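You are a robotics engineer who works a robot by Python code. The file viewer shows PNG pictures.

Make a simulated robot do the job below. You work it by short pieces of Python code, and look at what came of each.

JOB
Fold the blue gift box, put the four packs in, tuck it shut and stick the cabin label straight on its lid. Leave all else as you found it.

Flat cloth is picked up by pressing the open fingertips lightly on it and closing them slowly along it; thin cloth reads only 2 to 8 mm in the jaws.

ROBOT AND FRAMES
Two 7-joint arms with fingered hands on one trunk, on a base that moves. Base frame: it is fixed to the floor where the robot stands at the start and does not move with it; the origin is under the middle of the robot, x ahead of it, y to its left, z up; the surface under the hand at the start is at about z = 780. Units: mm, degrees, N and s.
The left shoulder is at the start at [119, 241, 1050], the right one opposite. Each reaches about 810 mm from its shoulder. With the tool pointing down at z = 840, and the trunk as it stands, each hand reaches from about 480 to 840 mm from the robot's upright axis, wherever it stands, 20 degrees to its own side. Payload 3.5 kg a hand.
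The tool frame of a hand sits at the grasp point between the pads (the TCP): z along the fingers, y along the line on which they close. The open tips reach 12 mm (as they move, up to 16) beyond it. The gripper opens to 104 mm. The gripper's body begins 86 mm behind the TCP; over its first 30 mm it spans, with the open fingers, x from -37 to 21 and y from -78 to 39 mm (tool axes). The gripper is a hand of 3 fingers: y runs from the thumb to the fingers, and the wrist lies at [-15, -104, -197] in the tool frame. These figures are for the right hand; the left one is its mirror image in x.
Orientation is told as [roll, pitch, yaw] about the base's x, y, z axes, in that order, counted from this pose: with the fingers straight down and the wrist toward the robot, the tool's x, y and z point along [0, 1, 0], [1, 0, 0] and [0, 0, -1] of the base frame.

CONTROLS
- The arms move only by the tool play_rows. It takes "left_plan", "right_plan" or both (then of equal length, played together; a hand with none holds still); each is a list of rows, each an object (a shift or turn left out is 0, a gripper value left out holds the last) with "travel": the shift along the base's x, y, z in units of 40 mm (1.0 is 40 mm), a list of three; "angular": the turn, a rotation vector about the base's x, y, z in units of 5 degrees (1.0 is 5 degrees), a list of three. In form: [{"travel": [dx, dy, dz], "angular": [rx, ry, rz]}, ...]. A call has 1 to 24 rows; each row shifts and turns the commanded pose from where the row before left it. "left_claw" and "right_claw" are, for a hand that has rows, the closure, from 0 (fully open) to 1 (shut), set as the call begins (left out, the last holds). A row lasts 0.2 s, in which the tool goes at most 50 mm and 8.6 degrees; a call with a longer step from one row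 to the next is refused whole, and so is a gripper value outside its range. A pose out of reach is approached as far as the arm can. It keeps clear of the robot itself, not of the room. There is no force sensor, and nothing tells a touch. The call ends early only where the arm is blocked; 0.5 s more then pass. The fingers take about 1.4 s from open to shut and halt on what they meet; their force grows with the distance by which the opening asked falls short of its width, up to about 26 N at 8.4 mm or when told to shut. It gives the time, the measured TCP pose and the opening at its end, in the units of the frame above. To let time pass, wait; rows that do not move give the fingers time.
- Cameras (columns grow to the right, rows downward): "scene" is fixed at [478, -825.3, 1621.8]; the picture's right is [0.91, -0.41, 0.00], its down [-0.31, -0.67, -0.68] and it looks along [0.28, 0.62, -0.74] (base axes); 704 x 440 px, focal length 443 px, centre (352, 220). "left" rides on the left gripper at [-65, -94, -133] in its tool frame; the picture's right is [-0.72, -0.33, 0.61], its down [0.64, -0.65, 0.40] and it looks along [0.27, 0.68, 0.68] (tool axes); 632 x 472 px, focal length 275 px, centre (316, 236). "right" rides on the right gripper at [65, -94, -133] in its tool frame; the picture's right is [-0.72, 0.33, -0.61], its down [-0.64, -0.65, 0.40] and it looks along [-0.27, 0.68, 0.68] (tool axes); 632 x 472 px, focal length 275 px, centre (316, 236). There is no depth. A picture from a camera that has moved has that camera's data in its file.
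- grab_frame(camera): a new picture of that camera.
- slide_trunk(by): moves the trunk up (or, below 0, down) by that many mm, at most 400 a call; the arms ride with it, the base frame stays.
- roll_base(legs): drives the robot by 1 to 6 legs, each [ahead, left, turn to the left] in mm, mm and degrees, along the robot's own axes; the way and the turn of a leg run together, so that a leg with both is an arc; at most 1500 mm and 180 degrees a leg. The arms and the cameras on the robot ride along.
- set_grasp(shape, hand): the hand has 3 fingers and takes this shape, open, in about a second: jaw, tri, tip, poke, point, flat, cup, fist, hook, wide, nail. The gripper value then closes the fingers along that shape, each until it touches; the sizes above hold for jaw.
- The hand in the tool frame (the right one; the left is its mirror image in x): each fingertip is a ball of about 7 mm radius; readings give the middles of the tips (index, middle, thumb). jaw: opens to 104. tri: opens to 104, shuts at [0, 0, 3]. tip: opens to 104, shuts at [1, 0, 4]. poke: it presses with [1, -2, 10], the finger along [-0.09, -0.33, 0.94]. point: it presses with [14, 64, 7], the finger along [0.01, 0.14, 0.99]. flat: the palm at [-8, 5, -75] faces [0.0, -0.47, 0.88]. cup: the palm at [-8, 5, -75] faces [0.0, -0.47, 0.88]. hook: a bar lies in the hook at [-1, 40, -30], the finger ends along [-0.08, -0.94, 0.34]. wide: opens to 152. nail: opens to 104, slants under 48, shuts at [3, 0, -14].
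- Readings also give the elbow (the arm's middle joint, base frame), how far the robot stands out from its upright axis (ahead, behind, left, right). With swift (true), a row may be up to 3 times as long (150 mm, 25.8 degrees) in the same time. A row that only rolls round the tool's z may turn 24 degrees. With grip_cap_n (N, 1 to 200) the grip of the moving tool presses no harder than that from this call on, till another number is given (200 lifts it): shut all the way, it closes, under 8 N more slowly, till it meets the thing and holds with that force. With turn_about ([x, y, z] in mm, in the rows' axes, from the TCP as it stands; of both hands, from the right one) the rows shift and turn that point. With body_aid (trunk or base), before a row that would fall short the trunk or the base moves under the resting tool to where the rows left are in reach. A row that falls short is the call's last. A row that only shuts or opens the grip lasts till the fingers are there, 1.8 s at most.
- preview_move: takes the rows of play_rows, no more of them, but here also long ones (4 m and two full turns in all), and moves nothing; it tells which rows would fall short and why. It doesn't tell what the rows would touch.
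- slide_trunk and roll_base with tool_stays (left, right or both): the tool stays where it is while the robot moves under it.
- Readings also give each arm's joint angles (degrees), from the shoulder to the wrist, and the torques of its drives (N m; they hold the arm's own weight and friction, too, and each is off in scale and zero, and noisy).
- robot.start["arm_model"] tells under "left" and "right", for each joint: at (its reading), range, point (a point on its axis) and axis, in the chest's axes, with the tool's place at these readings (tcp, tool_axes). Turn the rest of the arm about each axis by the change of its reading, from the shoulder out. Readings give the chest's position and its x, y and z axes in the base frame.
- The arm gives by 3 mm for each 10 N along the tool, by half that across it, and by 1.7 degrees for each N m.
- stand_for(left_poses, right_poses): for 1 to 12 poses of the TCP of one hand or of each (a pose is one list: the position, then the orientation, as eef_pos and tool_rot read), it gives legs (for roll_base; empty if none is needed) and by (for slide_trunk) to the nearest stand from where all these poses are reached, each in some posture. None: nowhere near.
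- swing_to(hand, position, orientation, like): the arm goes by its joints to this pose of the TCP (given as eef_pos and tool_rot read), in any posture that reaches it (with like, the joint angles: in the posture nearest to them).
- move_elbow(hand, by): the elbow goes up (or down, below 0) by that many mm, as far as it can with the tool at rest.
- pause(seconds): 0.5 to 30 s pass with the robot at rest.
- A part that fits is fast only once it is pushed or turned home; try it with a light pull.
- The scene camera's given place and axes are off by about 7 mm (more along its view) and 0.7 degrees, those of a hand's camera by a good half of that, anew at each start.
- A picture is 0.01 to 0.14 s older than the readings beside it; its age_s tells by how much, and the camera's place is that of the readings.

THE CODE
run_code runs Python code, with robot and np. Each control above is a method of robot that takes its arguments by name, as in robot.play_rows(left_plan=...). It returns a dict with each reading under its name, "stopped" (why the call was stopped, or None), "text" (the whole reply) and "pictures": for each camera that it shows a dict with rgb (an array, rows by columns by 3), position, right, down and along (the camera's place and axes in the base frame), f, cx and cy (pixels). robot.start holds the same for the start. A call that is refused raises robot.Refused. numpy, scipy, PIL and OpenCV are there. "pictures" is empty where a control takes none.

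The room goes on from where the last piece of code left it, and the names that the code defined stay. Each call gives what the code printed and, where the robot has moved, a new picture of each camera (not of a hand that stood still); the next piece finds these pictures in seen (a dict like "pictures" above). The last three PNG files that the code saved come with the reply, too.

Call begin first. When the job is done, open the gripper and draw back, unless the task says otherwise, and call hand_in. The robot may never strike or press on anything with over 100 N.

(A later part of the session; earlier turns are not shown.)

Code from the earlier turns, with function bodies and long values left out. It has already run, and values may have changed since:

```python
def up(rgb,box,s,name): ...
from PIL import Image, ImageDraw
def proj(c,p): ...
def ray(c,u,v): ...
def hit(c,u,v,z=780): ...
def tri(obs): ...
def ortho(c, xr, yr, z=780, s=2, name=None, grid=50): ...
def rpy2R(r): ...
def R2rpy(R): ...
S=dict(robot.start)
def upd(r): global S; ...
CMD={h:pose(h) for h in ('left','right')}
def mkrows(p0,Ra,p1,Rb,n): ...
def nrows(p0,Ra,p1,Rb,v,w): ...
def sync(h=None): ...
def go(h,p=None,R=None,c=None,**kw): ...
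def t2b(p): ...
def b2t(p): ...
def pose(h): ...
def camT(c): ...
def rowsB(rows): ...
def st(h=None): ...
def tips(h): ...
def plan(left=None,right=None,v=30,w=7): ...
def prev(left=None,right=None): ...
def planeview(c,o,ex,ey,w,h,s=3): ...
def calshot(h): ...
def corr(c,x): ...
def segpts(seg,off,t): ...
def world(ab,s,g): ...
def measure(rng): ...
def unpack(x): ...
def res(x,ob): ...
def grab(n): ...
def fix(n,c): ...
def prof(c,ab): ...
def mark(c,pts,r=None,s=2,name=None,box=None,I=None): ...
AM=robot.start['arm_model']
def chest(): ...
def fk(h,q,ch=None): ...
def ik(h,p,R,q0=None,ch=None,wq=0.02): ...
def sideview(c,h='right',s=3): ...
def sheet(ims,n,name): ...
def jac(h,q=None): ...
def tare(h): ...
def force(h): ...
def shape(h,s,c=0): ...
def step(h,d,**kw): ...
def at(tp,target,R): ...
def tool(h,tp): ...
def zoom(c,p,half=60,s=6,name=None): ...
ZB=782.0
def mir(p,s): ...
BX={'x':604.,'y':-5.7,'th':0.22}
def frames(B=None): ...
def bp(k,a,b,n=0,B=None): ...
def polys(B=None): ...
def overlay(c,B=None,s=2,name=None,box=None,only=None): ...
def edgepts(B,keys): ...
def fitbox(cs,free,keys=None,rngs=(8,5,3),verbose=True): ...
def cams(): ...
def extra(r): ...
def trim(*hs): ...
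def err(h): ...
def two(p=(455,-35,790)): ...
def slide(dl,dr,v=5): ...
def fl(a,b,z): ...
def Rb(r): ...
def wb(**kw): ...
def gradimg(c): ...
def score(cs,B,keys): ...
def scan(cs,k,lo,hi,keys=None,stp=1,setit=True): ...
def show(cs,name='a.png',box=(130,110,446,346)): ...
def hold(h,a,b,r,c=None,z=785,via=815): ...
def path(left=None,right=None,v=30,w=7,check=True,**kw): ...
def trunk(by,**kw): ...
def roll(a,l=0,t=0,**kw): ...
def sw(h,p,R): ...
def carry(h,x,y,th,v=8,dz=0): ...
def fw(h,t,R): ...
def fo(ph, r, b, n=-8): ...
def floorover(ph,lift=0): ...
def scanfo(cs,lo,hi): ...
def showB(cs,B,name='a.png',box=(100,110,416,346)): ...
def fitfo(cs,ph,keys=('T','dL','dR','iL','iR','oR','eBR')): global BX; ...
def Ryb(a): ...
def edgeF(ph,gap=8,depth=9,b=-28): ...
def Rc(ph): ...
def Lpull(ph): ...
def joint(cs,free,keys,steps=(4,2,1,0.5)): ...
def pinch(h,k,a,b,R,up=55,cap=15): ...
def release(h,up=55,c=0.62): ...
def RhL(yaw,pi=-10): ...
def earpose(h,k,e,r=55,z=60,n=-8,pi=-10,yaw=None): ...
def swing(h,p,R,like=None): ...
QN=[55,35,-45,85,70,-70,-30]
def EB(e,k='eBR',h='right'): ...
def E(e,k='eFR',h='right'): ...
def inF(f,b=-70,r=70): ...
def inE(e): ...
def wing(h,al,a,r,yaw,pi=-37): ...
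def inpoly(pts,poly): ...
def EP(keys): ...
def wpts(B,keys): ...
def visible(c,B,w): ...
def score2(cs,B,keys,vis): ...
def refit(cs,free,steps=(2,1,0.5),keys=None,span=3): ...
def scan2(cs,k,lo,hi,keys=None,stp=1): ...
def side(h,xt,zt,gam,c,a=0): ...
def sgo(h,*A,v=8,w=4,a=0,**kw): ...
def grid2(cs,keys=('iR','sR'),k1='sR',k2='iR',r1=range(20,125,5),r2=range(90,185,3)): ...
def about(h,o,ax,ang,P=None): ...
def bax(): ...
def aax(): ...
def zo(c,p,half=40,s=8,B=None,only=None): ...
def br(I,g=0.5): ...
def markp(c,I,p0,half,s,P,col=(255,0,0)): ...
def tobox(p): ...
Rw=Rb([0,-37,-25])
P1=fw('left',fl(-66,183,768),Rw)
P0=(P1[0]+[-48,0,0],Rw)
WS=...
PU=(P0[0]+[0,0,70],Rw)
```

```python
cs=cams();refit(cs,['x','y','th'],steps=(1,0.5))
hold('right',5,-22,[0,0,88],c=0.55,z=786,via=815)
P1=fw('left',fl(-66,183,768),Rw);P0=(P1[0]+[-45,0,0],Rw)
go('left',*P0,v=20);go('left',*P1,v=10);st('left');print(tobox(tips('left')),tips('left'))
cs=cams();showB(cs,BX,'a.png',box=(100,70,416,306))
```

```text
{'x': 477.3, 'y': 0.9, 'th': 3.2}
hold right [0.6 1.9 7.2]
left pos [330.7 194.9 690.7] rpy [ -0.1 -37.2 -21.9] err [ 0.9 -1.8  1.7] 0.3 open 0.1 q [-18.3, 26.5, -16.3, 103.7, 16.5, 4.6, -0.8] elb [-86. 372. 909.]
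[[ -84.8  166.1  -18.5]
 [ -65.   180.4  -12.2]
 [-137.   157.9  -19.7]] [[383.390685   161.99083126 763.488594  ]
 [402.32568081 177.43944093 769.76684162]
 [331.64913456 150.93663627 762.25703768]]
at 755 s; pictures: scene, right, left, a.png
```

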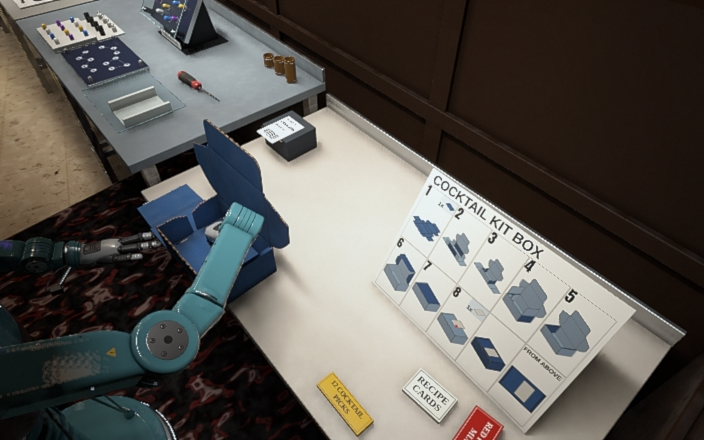

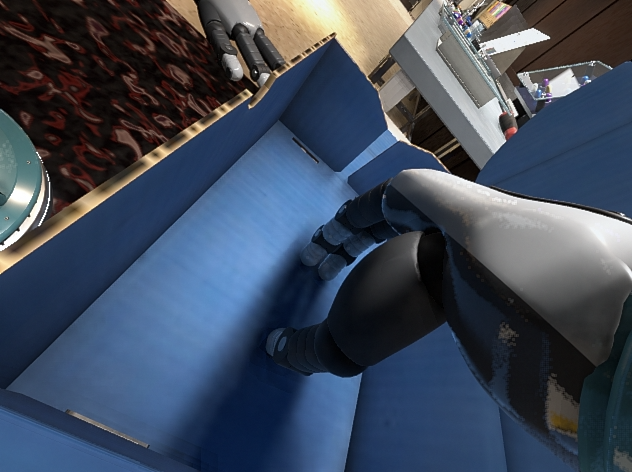

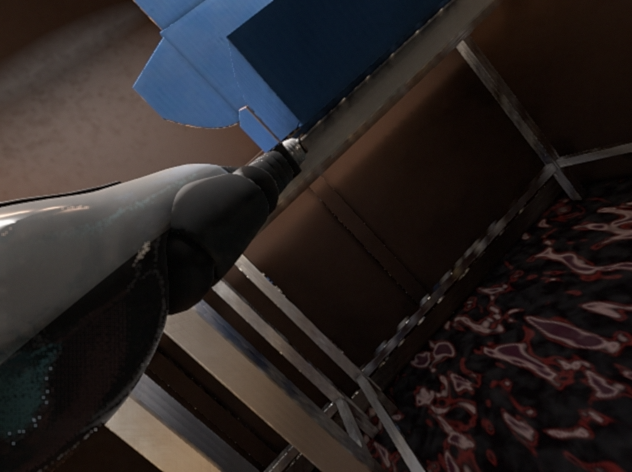

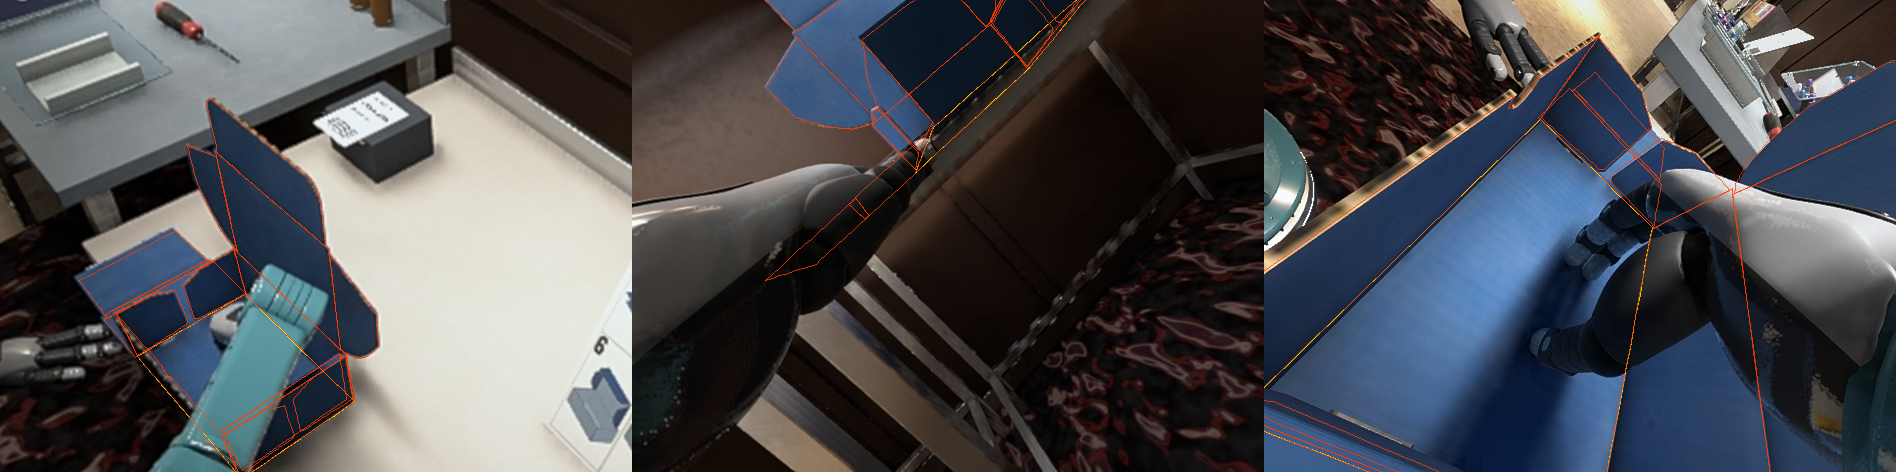

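```python
path(left=[wing('left',*w_) for w_ in WS[:5]],v=10,w=4);st()
BX['oL']=46
cs=cams();showB(cs,BX,'a.png',box=(100,70,416,306))
```

```text
left pos [362.4 215.8 742. ] rpy [  0.2 -37.3 -48.9] err [-1.5  1.6 -1.3] 0.3 open 96.2 q [17.5, 62.2, -55.0, 99.6, 19.0, 19.6, 24.6] elb [  53.  501. 1005.]
right pos [485.  -17.4 796. ] rpy [-0.2 -0.1 91.2] err [ 1.5  3.3 10. ] 0.2 open 46.5 q [67.9, 13.7, -65.1, 60.3, 86.5, -65.8, -58.3] elb [ 276. -283. 1019.]
at 758 s; pictures: scene, left, a.png
```

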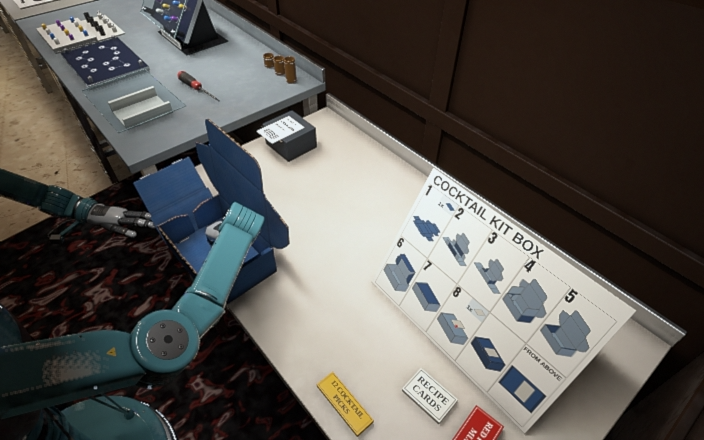

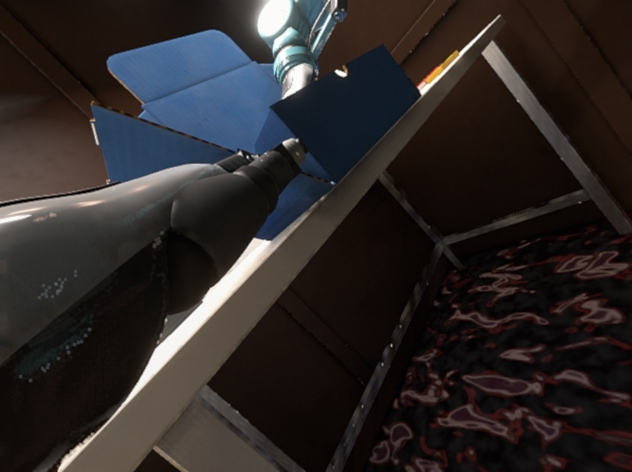

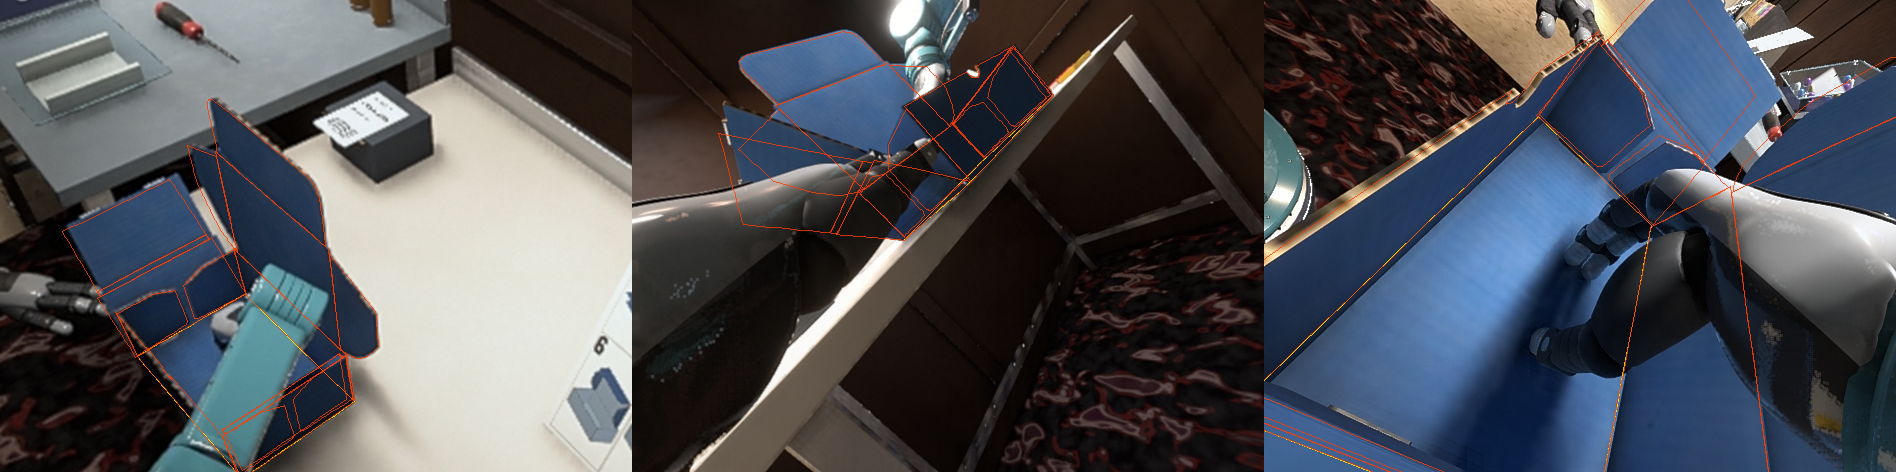

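```python
for w_ in WS[5:]:
    go('left',*wing('left',*w_),v=10,w=4);print(w_[0],err('left'),err('right'),np.round(S['left_joint angles']))
BX['oL']=90
cs=cams();scan2(cs,'oL',75,100,keys=['oL','iL']);showB(cs,BX,'a.png',box=(100,70,416,306))
```

```text
58 [1.  1.1 0.6] [1.3 3.5 9.9] [ 42.  61. -76.  87.   2.  35.  46.]
70 [0.8 1.8 0.3] [2.5 3.  8.9] [ 50.  58. -80.  81.  -4.  41.  53.]
80 [1.1 0.3 0.7] [2.5 2.6 8.9] [ 53.  55. -82.  77.  -7.  44.  56.]
90 [-0.6  1.1  1.6] [2.2 2.8 8.6] [ 56.  53. -83.  74.  -9.  48.  58.]
95 [ 0.9  2.2 -1.7] [2.9 1.7 8.5] [ 56.  52. -84.  74.  -9.  47.  58.]
oL [(94.0, 147.6), (90.0, 146.6), (84.0, 117.4)]
at 763 s; pictures: scene, left, a.png
```

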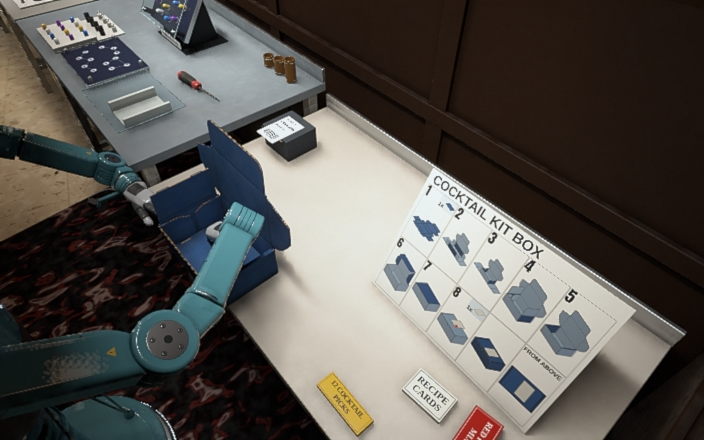

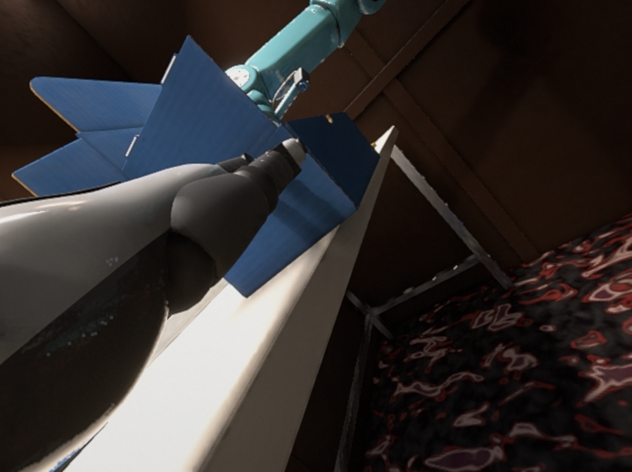

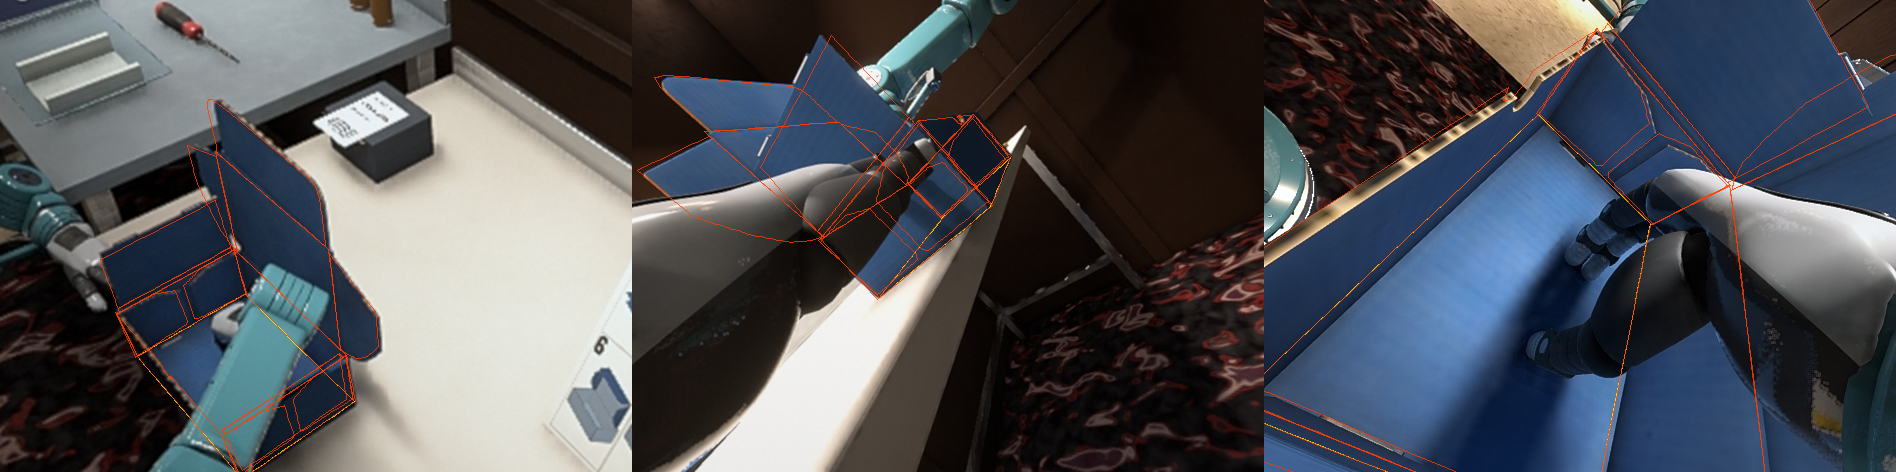

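```python
path(left=[wing('left',*w_) for w_ in [(80,-25,64,75),(62,-32,64,70),(45,-45,66,62)]],v=12,w=4)
step('left',[-70,25,0],v=15)
step('left',[-20,0,110],v=25)
st('left')
cs=cams();scan2(cs,'oL',35,70,keys=['oL','iL']);refit(cs,['x','y','th','oL','sL','iL'],steps=(1,0.5))
up(cs[0]['rgb'],(90,60,350,230),4,'a.png')
Image.fromarray(cs[2]['rgb']).save('b.png')
```

```text
left pos [288.3 248.4 855. ] rpy [ -0.1 -37.  -58.9] err [ 2.4 -2.1  1.2] 0.2 open 96.1 q [22.4, 90.9, -63.1, 121.5, 26.0, 28.8, 25.1] elb [  36.  549. 1147.]
oL [(58.0, 126.3), (66.0, 113.9), (52.0, 109.4)]
{'x': 480.3, 'y': -3.6, 'th': 1.8, 'oL': 55.0, 'sL': 5.5, 'iL': 1.0}
at 768 s; pictures: scene, left, a.png, b.png
```

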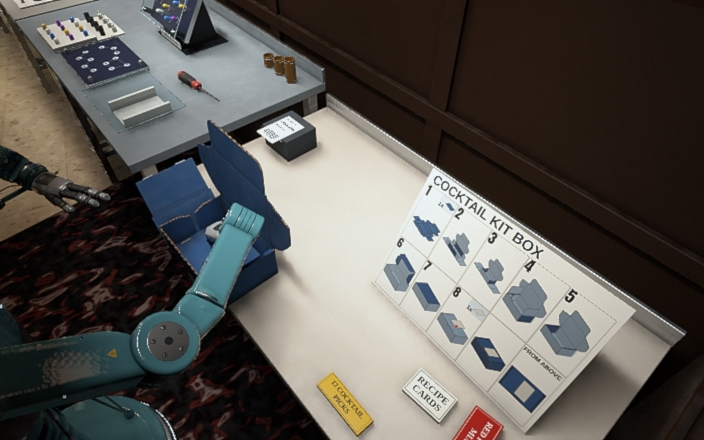

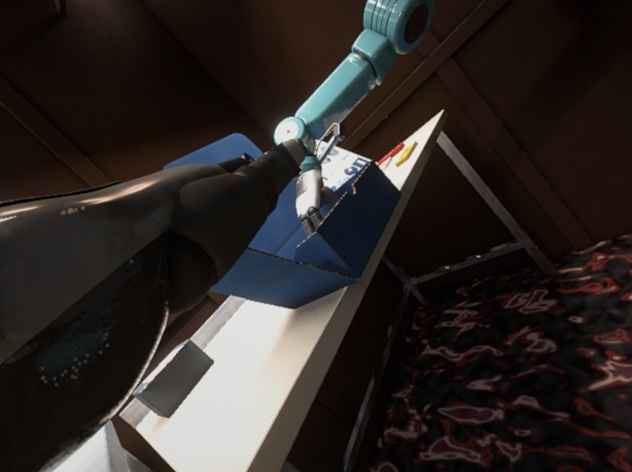

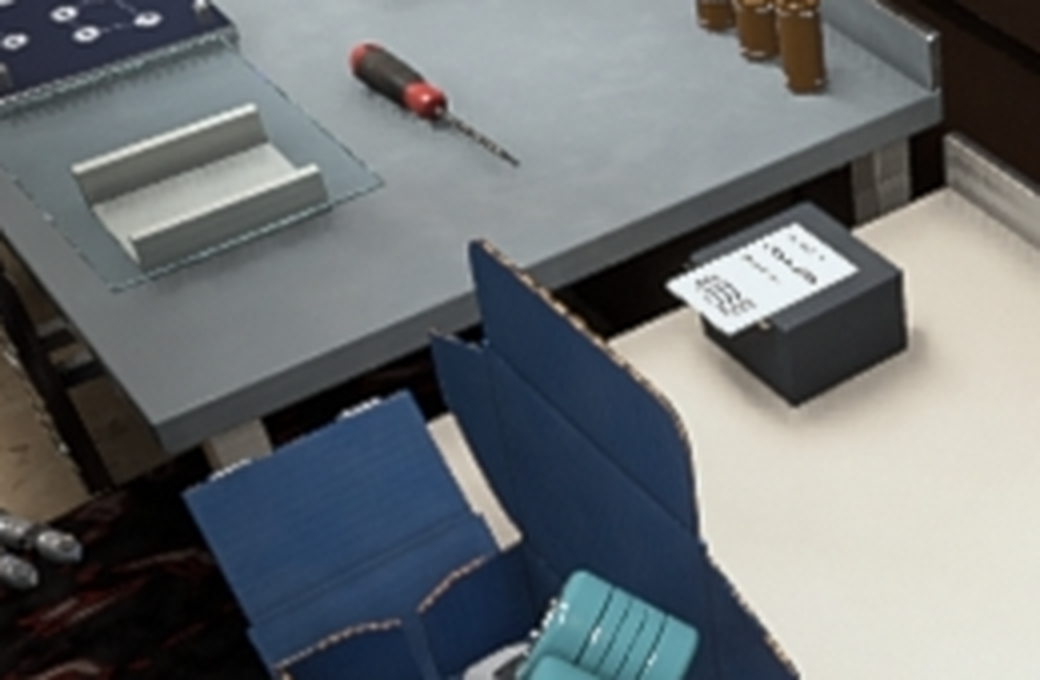

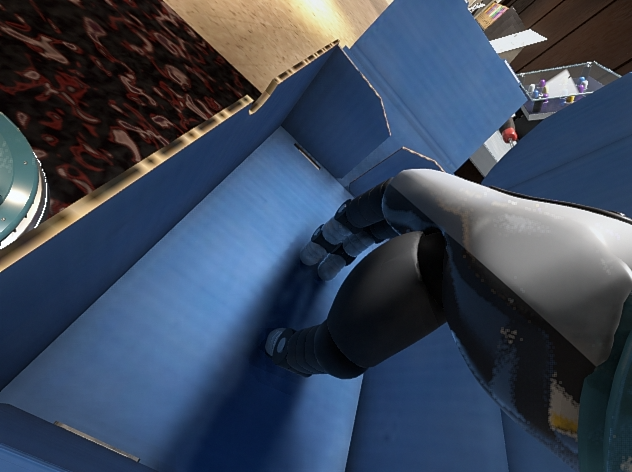

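```python
for z in (760,780,800,820,850): print(z,hit(cs[0],129.3,166.8,z).round(),proj(cs[2],hit(cs[0],129.3,166.8,z)).round(), hit(cs[0],90+942/4,60+92/4,z).round())
for A_ in [(-170,34,55,.15),(-150,32,55,.15),(-110,36,55,.15),(-60,44,55,.15),(-12,52,55,.15),(-12,52,28,.38),(-10,38,0,.72)]:
    P_=side('left',*A_);print(A_,sw('left',*P_),ik('left',*P_,QN)[0].round())
```

```text
760 [442. 508. 760.] [375.  77.] [1186.  511.  760.]
780 [438. 480. 780.] [379.  71.] [1166.  484.  780.]
800 [435. 452. 800.] [384.  63.] [1145.  456.  800.]
820 [431. 424. 820.] [389.  55.] [1124.  428.  820.]
850 [426. 383. 850.] [399.  39.] [1094.  386.  850.]
(-170, 34, 55, 0.15) (589, array([480., 479., 887.])) [  63.   25.  -10.   12.  108. -110. -113.]
(-150, 32, 55, 0.15) (582, array([481., 459., 885.])) [  60.   23.  -10.   17.  109. -108. -111.]
(-110, 36, 55, 0.15) (568, array([482., 419., 889.])) [  50.   22.   -9.   37.  113. -100. -101.]
(-60, 44, 55, 0.15) (552, array([484., 369., 897.])) [ 46.  19. -10.  49. 113. -93. -95.]
(-12, 52, 55, 0.15) (541, array([485., 321., 905.])) [ 45.  15. -12.  55. 111. -87. -92.]
(-12, 52, 28, 0.38) (506, array([486., 278., 980.])) [ 49.  23. -30.  71.  97. -76. -73.]
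(-10, 38, 0, 0.72) (496, array([ 489.,  207., 1020.])) [ 60.  24. -48.  75.  79. -77. -55.]
at 768 s; pictures: none, as the robot has not moved
```

```python
go('left',[300,270,930],Rb([0,-25,-40]),v=20)
shape('left','jaw',0.15)
go('left',[300,300,930],Rb([0,-20,-15]),v=20);st('left')
cL=grab('left');Image.fromarray(cL['rgb']).resize((1264,944),Image.LANCZOS).save('a.png')
for z in (780,820,850,870): print(z,proj(cL,hit(cs[0],129.3,166.8,z)).round()*2)
```

```text
PREVIEW: ['left hand would fall short: row 1 (row 1: joint 4 at its end (1 is at the shoulder); short by 29.0 mm and 26.0 degrees; the last pose is in reach with the trunk moved by 100.0 mm; with body_aid the robot looks for a place from which the rows are in reach)', 'left fingertips at the last pose, as now bent (base frame): [[268.0, 136.0, 944.0], [268.0, 153.0, 944.0], [171.0, 138.0, 910.0]]']
Traceback (most recent call last):
  File "code121", line 3, in <module>
    go('left',[300,300,930],Rb([0,-20,-15]),v=20);st('left')
    ~~^^^^^^^^^^^^^^^^^^^^^^^^^^^^^^^^^^^^^^^^^^^
  File "code4", line 48, in go
    return path(**{h:[(p,R)],h[0]+'c':c},**kw)
  File "code43", line 10, in path
    print('PREVIEW:',t.split('\n')[0:2]); raise RuntimeError('not moved')
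                                          ^^^^^^^^^^^^^^^^^^^^^^^^^^^^^^^
RuntimeError: not moved
at 772 s; pictures: scene, left
```

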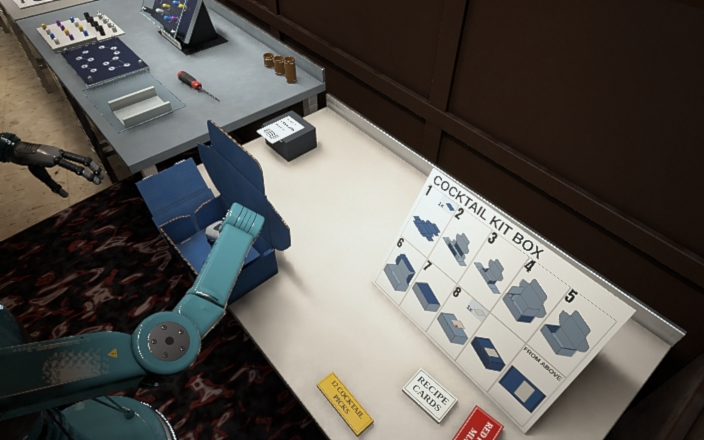

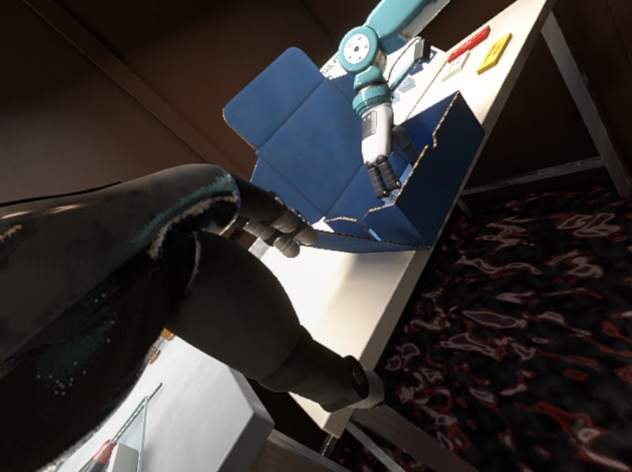

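```python
cL=grab('left');up(cL['rgb'],(180,340,380,472),5,'a.png')
for z in (780,800,820,850,870): print(z,hit(cs[0],129.3,166.8,z).round(),proj(cL,hit(cs[0],129.3,166.8,z)).round())
```

```text
780 [438. 480. 780.] [243. 558.]
800 [435. 452. 800.] [246. 521.]
820 [431. 424. 820.] [249. 484.]
850 [426. 383. 850.] [253. 429.]
870 [423. 355. 870.] [256. 393.]
at 772 s; pictures: a.png
```

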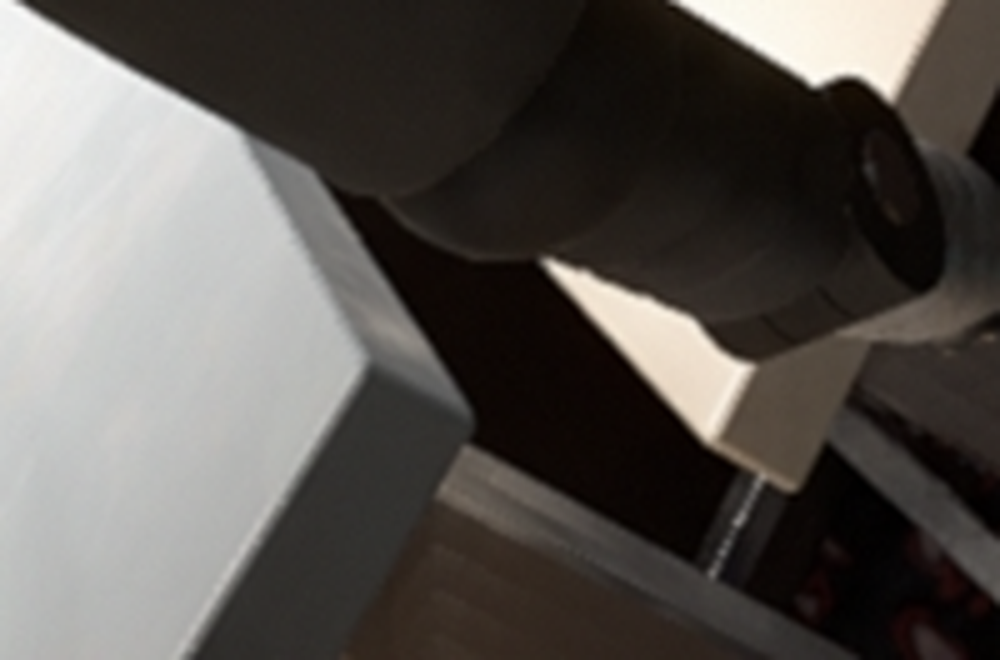

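```python
step('right',[0,0,4],v=3);print(err('right'))
carry('right',505,-180,0,v=12);print(err('right'))
cs=cams();refit(cs,['x','y','th'],steps=(3,2,1,0.5));showB(cs,BX,'a.png',box=(130,120,446,356))
```

```text
[1.7 3.4 4.1]
[0.4 3.1 5.2]
{'x': 498.5, 'y': -144.0, 'th': 2.6}
at 776 s; pictures: scene, right, a.png
```

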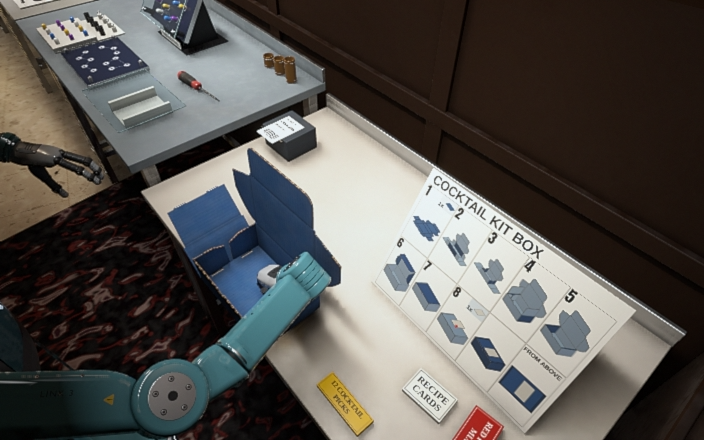

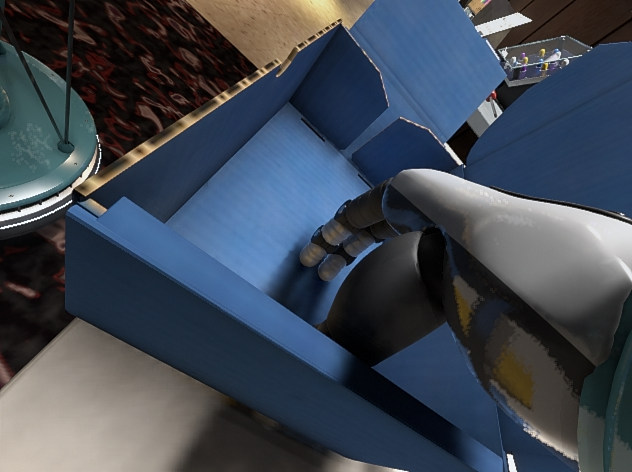

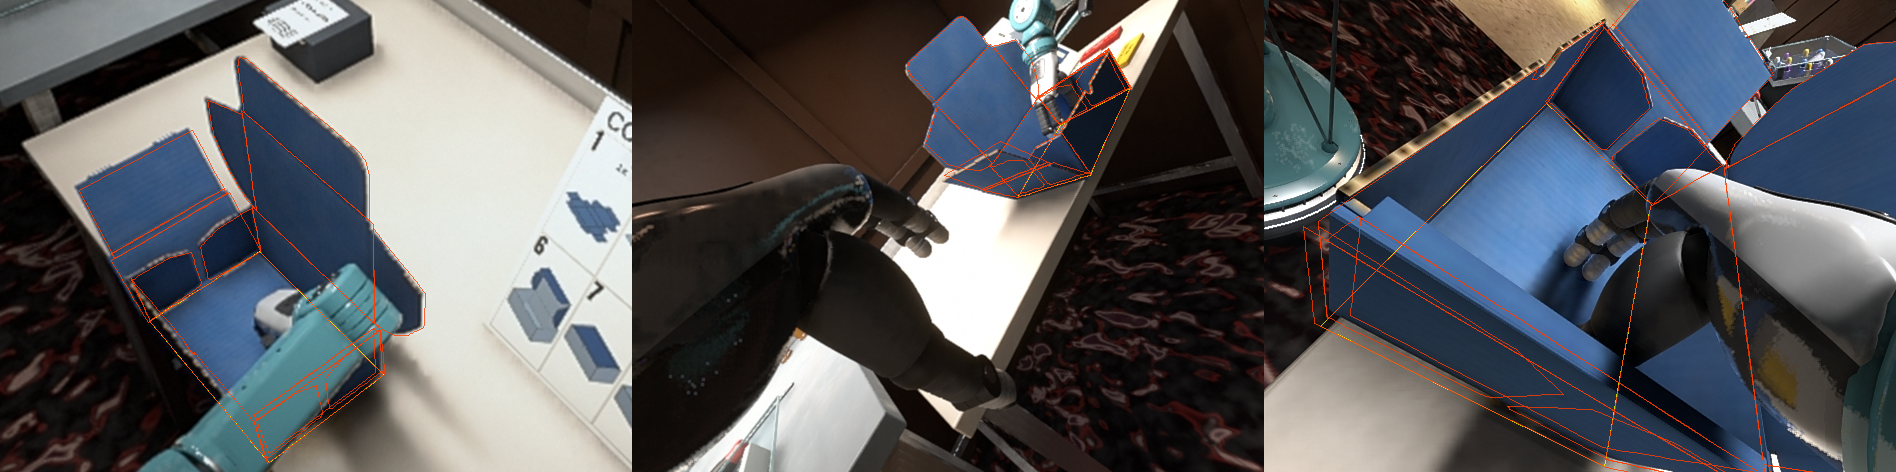

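```python
step('right',[0,12,8],v=6);step('right',[0,0,105],v=15)
cs=cams();refit(cs,['x','y','th'],steps=(2,1,0.5))
roll(70,-150,tool_stays='right');sync();st()
cs=cams();refit(cs,['x','y','th'],steps=(2,1,0.5));showB(cs,BX,'a.png',box=(130,120,446,356))
```

```text
{'x': 498.5, 'y': -140.0, 'th': 2.2}
 base [   7. -144.    0.] 0.0 chest [  66. -146. 1163.]
left pos [371.6 120.  929. ] rpy [  0.  -25.  -38.2] err [0. 0. 0.] 0.0 open 89.1 q [35.0, 108.1, -62.8, 144.1, 124.6, 9.9, -50.8] elb [  67.  389. 1232.]
right pos [ 510.5 -183.6  903.5] rpy [ 0.  -0.3 89.5] err [0. 0. 0.] 0.0 open 47.3 q [73.3, 26.0, -62.8, 89.4, 86.9, -72.8, -35.6] elb [ 344. -498. 1050.]
{'x': 497.0, 'y': -138.5, 'th': 2.0}
at 783 s; pictures: scene, right, left, a.png
```

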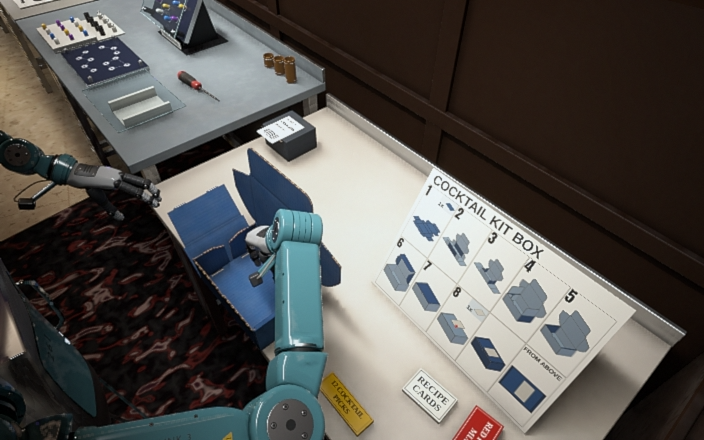

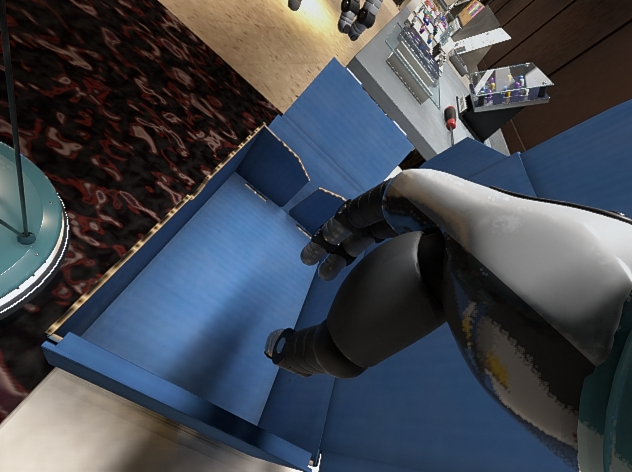

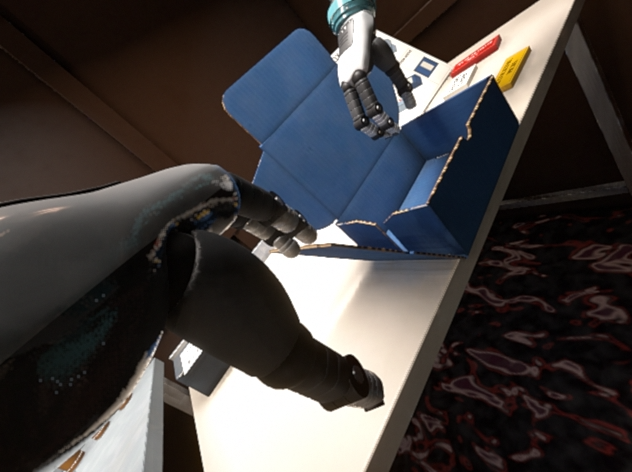

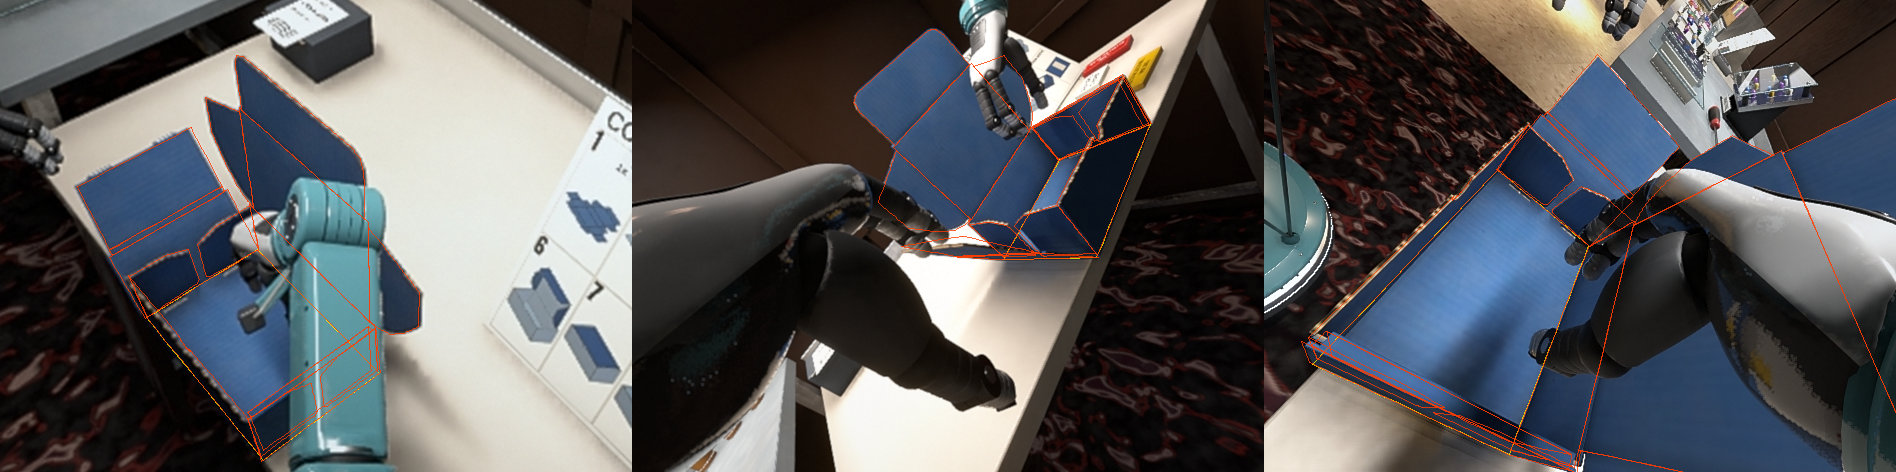

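```python
R=Rb([0,0,90])
go('right',fl(0,-114,ZB+120),R,c=0.62)
go('right',fl(0,-114,ZB+50),R,v=12)
go('right',c=1,grip_cap_n=15);go('right');print(err('right'),S['right_opening'],S['right_fingertips'])
carry('right',505,-185,1,v=6)
release('right',up=65)
cs=cams();refit(cs,['x','y','th'],steps=(3,2,1,0.5))
go('right',fl(5,-22,ZB+112),Rb([0,0,88]),c=0.55)
hold('right',5,-22,[0,0,88],c=0.55,z=786,via=815)
cs=cams();refit(cs,['x','y','th','oL','sL'],steps=(1,0.5));showB(cs,BX,'a.png',box=(130,120,446,356))
for A_ in [(-165,34,55,.15),(-110,36,55,.15),(-12,52,55,.15),(-12,52,28,.38),(-10,38,0,.72)]:
    P_=side('left',*A_);print(A_,sw('left',*P_),ik('left',*P_,QN)[0].round())
```

```text
[-1.2 -0.3  0.6] 2.7 [[5.6, 5.8, 4.3], [-10.8, 7.4, 3.6], [0.1, -13.0, 3.2]]
{'x': 503.5, 'y': -189.0, 'th': 1.2}
hold right [-0.3  1.9  9.1]
{'x': 504.5, 'y': -190.0, 'th': 1.4, 'oL': 54.0, 'sL': 3.0}
(-165, 34, 55, 0.15) (540, array([508., 287., 887.])) [ 38.  26.  -5.  55. 117. -99. -95.]
(-110, 36, 55, 0.15) (523, array([509., 232., 889.])) [ 35.  22.  -8.  63. 115. -92. -91.]
(-12, 52, 55, 0.15) (500, array([512., 134., 905.])) [ 34.  15. -14.  73. 111. -80. -85.]
(-12, 52, 28, 0.38) (466, array([513.,  91., 980.])) [ 43.  25. -33.  85.  95. -70. -65.]
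(-10, 38, 0, 0.72) (459, array([ 514.,   21., 1020.])) [ 56.  25. -51.  87.  75. -75. -45.]
at 798 s; pictures: scene, right, a.png
```

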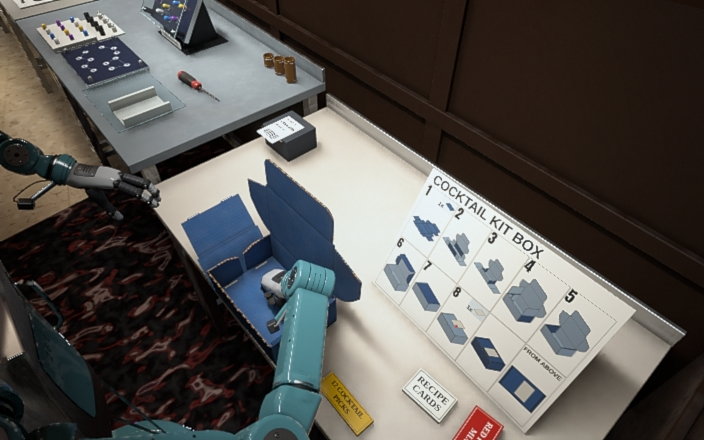

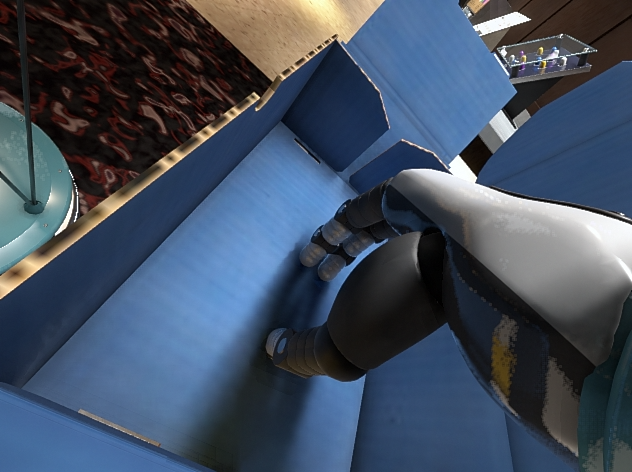

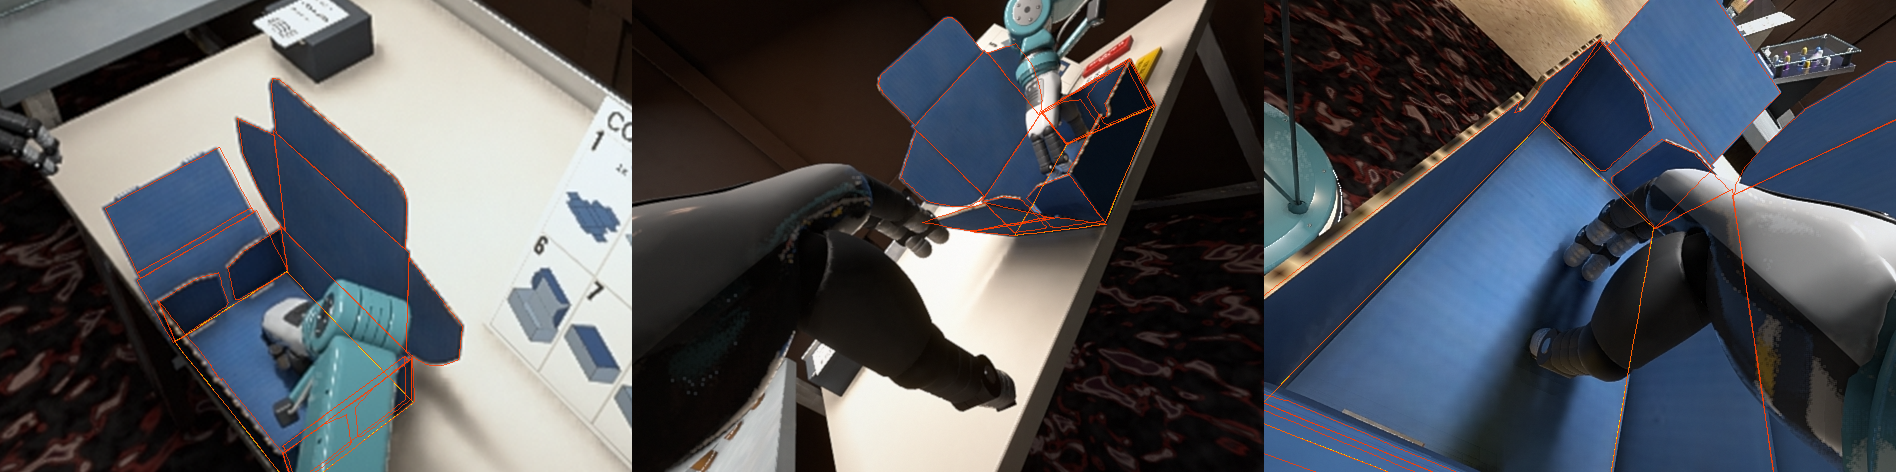

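```python
P_=side('left',-170,110,45,.15,a=-60)
go('left',*P_,v=25);st('left')
P_=side('left',-170,60,55,.15,a=0)
go('left',*P_,v=15);st('left')
print(fk('left',S['left_joint angles'])[2].round())
```

```text
left pos [437.7  59.5 931.5] rpy [ -0.1 -45.3 -88.7] err [-0.6 -2.8  1.3] 0.4 open 89.1 q [-56.6, 130.8, 15.4, 94.2, 37.0, 69.5, 34.1] elb [ 283.  316. 1218.]
PREVIEW: ['left hand would fall short: row 1 (row 1: joint 1, 2 at its end (1 is at the shoulder); short by 36.0 mm and 5.0 degrees; another posture of the arm reaches the last pose; with body_aid the robot looks for a place from which the rows are in reach)', 'left fingertips at the last pose, as now bent (base frame): [[473.0, -61.0, 926.0], [490.0, -57.0, 927.0], [462.0, -2.0, 842.0]]']
Traceback (most recent call last):
  File "code126", line 4, in <module>
    go('left',*P_,v=15);st('left')
    ~~^^^^^^^^^^^^^^^^^
  File "code4", line 48, in go
    return path(**{h:[(p,R)],h[0]+'c':c},**kw)
  File "code43", line 10, in path
    print('PREVIEW:',t.split('\n')[0:2]); raise RuntimeError('not moved')
                                          ^^^^^^^^^^^^^^^^^^^^^^^^^^^^^^^
RuntimeError: not moved
at 801 s; pictures: scene, left
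```

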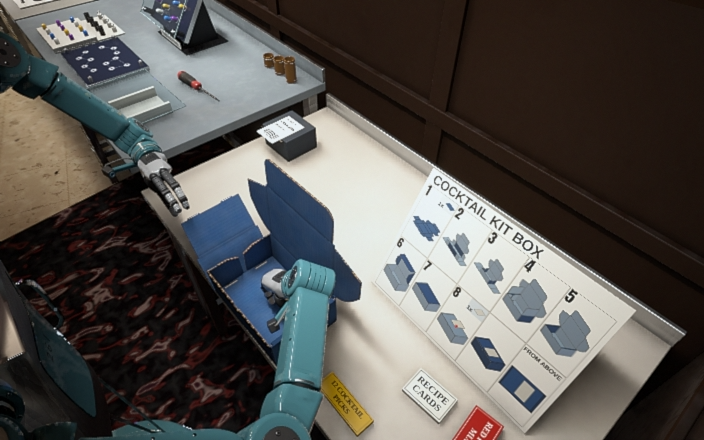

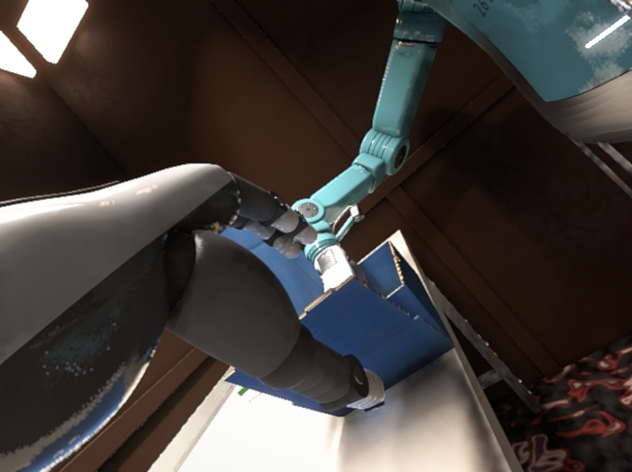

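```python
Rt=Rb([0,-30,-88])
go('left',[370,80,1020],Rt,v=25);st('left')
pT=np.array([400,80,1020.]);qT,e=ik('left',pT,Rt,QN);print(qT.round(),e,sw('left',pT,Rt))
q0=np.array(S['left_joint angles'])
for t in np.linspace(0,1,9):
    p,R,J=fk('left',q0+(qT-q0)*t);print(p.round(),'wr',J[5].round(),'el',J[3].round(),'cam',(p+R@[-65,-94,-133]).round())
```

```text
left pos [ 370.7   79.7 1022.5] rpy [  0.1 -30.  -86.2] err [ 0.7 -0.3  2.5] 0.5 open 89.1 q [-10.8, 132.0, -11.8, 120.6, 28.3, 55.7, 47.4] elb [ 182.  324. 1336.]
[ 29.  46.   6. 114. 116. -90. -46.] 0.015366123594306613 (363, array([ 404.,  269., 1139.]))
[ 372.   80. 1021.] wr [ 374.  270. 1139.] el [ 181.  322. 1335.] cam [ 297.  223. 1089.]
[ 462.  100. 1041.] wr [ 372.  279. 1141.] el [ 154.  354. 1299.] cam [ 331.  210. 1076.]
[ 524.  145. 1058.] wr [ 372.  286. 1141.] el [ 133.  378. 1255.] cam [ 362.  209. 1073.]
[ 553.  190. 1055.] wr [ 373.  290. 1141.] el [ 120.  392. 1205.] cam [ 380.  213. 1073.]
[ 554.  212. 1033.] wr [ 375.  292. 1140.] el [ 116.  396. 1153.] cam [ 384.  214. 1073.]
[ 535.  200. 1007.] wr [ 380.  291. 1139.] el [ 120.  389. 1100.] cam [ 374.  211. 1075.]
[501. 161. 994.] wr [ 386.  287. 1138.] el [ 134.  373. 1051.] cam [ 356.  207. 1081.]
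[ 454.  114. 1001.] wr [ 394.  280. 1138.] el [ 155.  348. 1008.] cam [ 337.  211. 1088.]
[ 400.   80. 1020.] wr [ 404.  270. 1139.] el [182. 313. 974.] cam [ 326.  224. 1088.]
at 802 s; pictures: scene, left
```

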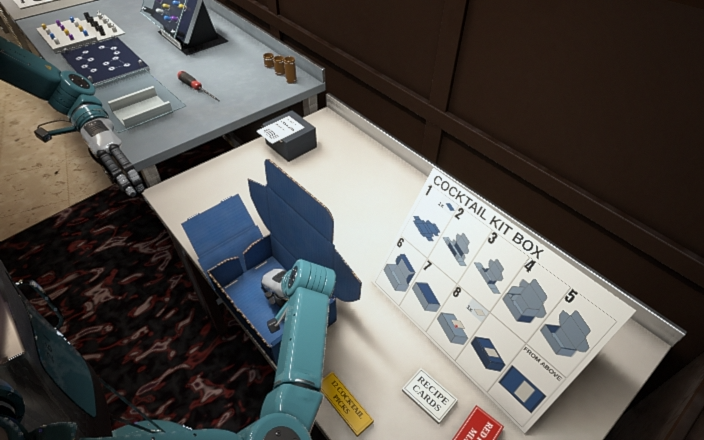

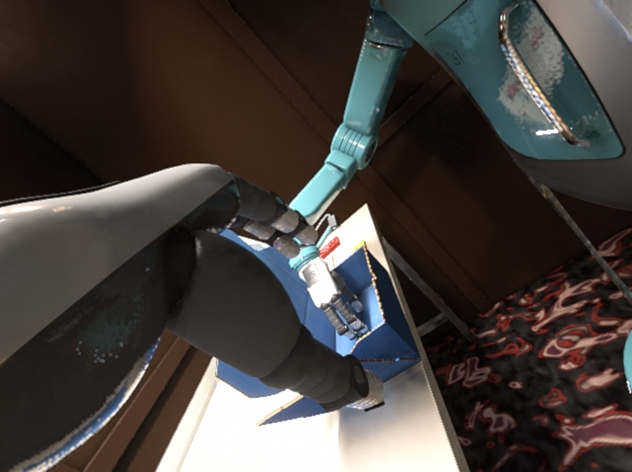

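```python
swing('left',pT,Rt,qT);sync('left');CMD['left']=(pT,Rt)
go('left',*side('left',-170,100,50,.15,a=-20),v=25)
go('left',*side('left',-168,38,55,.15),v=15);st('left')
print(fk('left',S['left_joint angles'])[2].round())
sgo('left',(-150,32,55,.15),(-110,36,55,.15),(-60,44,55,.15));print(err('left'),err('right'))
cs=cams();scan2(cs,'oL',55,95,keys=['oL']);grid2(cs,keys=('iL','sL'),k1='sL',k2='iL',r1=range(0,40,5),r2=range(0,80,3));showB(cs,BX,'a.png',box=(130,120,446,356))
```

```text
left pos [ 400.1   79.3 1019.7] rpy [  0.2 -30.1 -86.7] err [ 0.1 -0.7 -0.3] 0.2 open 89.1 q [29.3, 64.9, -8.0, 114.1, 128.9, -72.7, -57.3] elb [ 159.  363. 1046.]
left pos [498.1  72.  871.7] rpy [  1.6 -57.2 -90.3] err [-0.1  3.1  8.1] 2.4 open 91.8 q [39.6, 32.3, -16.5, 55.1, 129.7, -95.6, -98.0] elb [242. 248. 950.]
[[  85.   28. 1160.]
 [  85.   95. 1160.]
 [ 123.  143. 1093.]
 [ 239.  249.  949.]
 [ 322.  275.  915.]
 [ 509.  295.  890.]
 [ 510.  240.  894.]]
[-1.2  0.9  0.3] [0.9 1.1 9.8]
oL [(95.0, 70.3), (55.0, 69.4), (71.0, 60.6)]
[(np.float64(105.6), 35, 36), (np.float64(105.1), 30, 36), (np.float64(103.6), 35, 33), (np.float64(103.1), 30, 72), (np.float64(103.0), 30, 33), (np.float64(102.8), 25, 36)]
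at 812 s; pictures: scene, left, a.png
```

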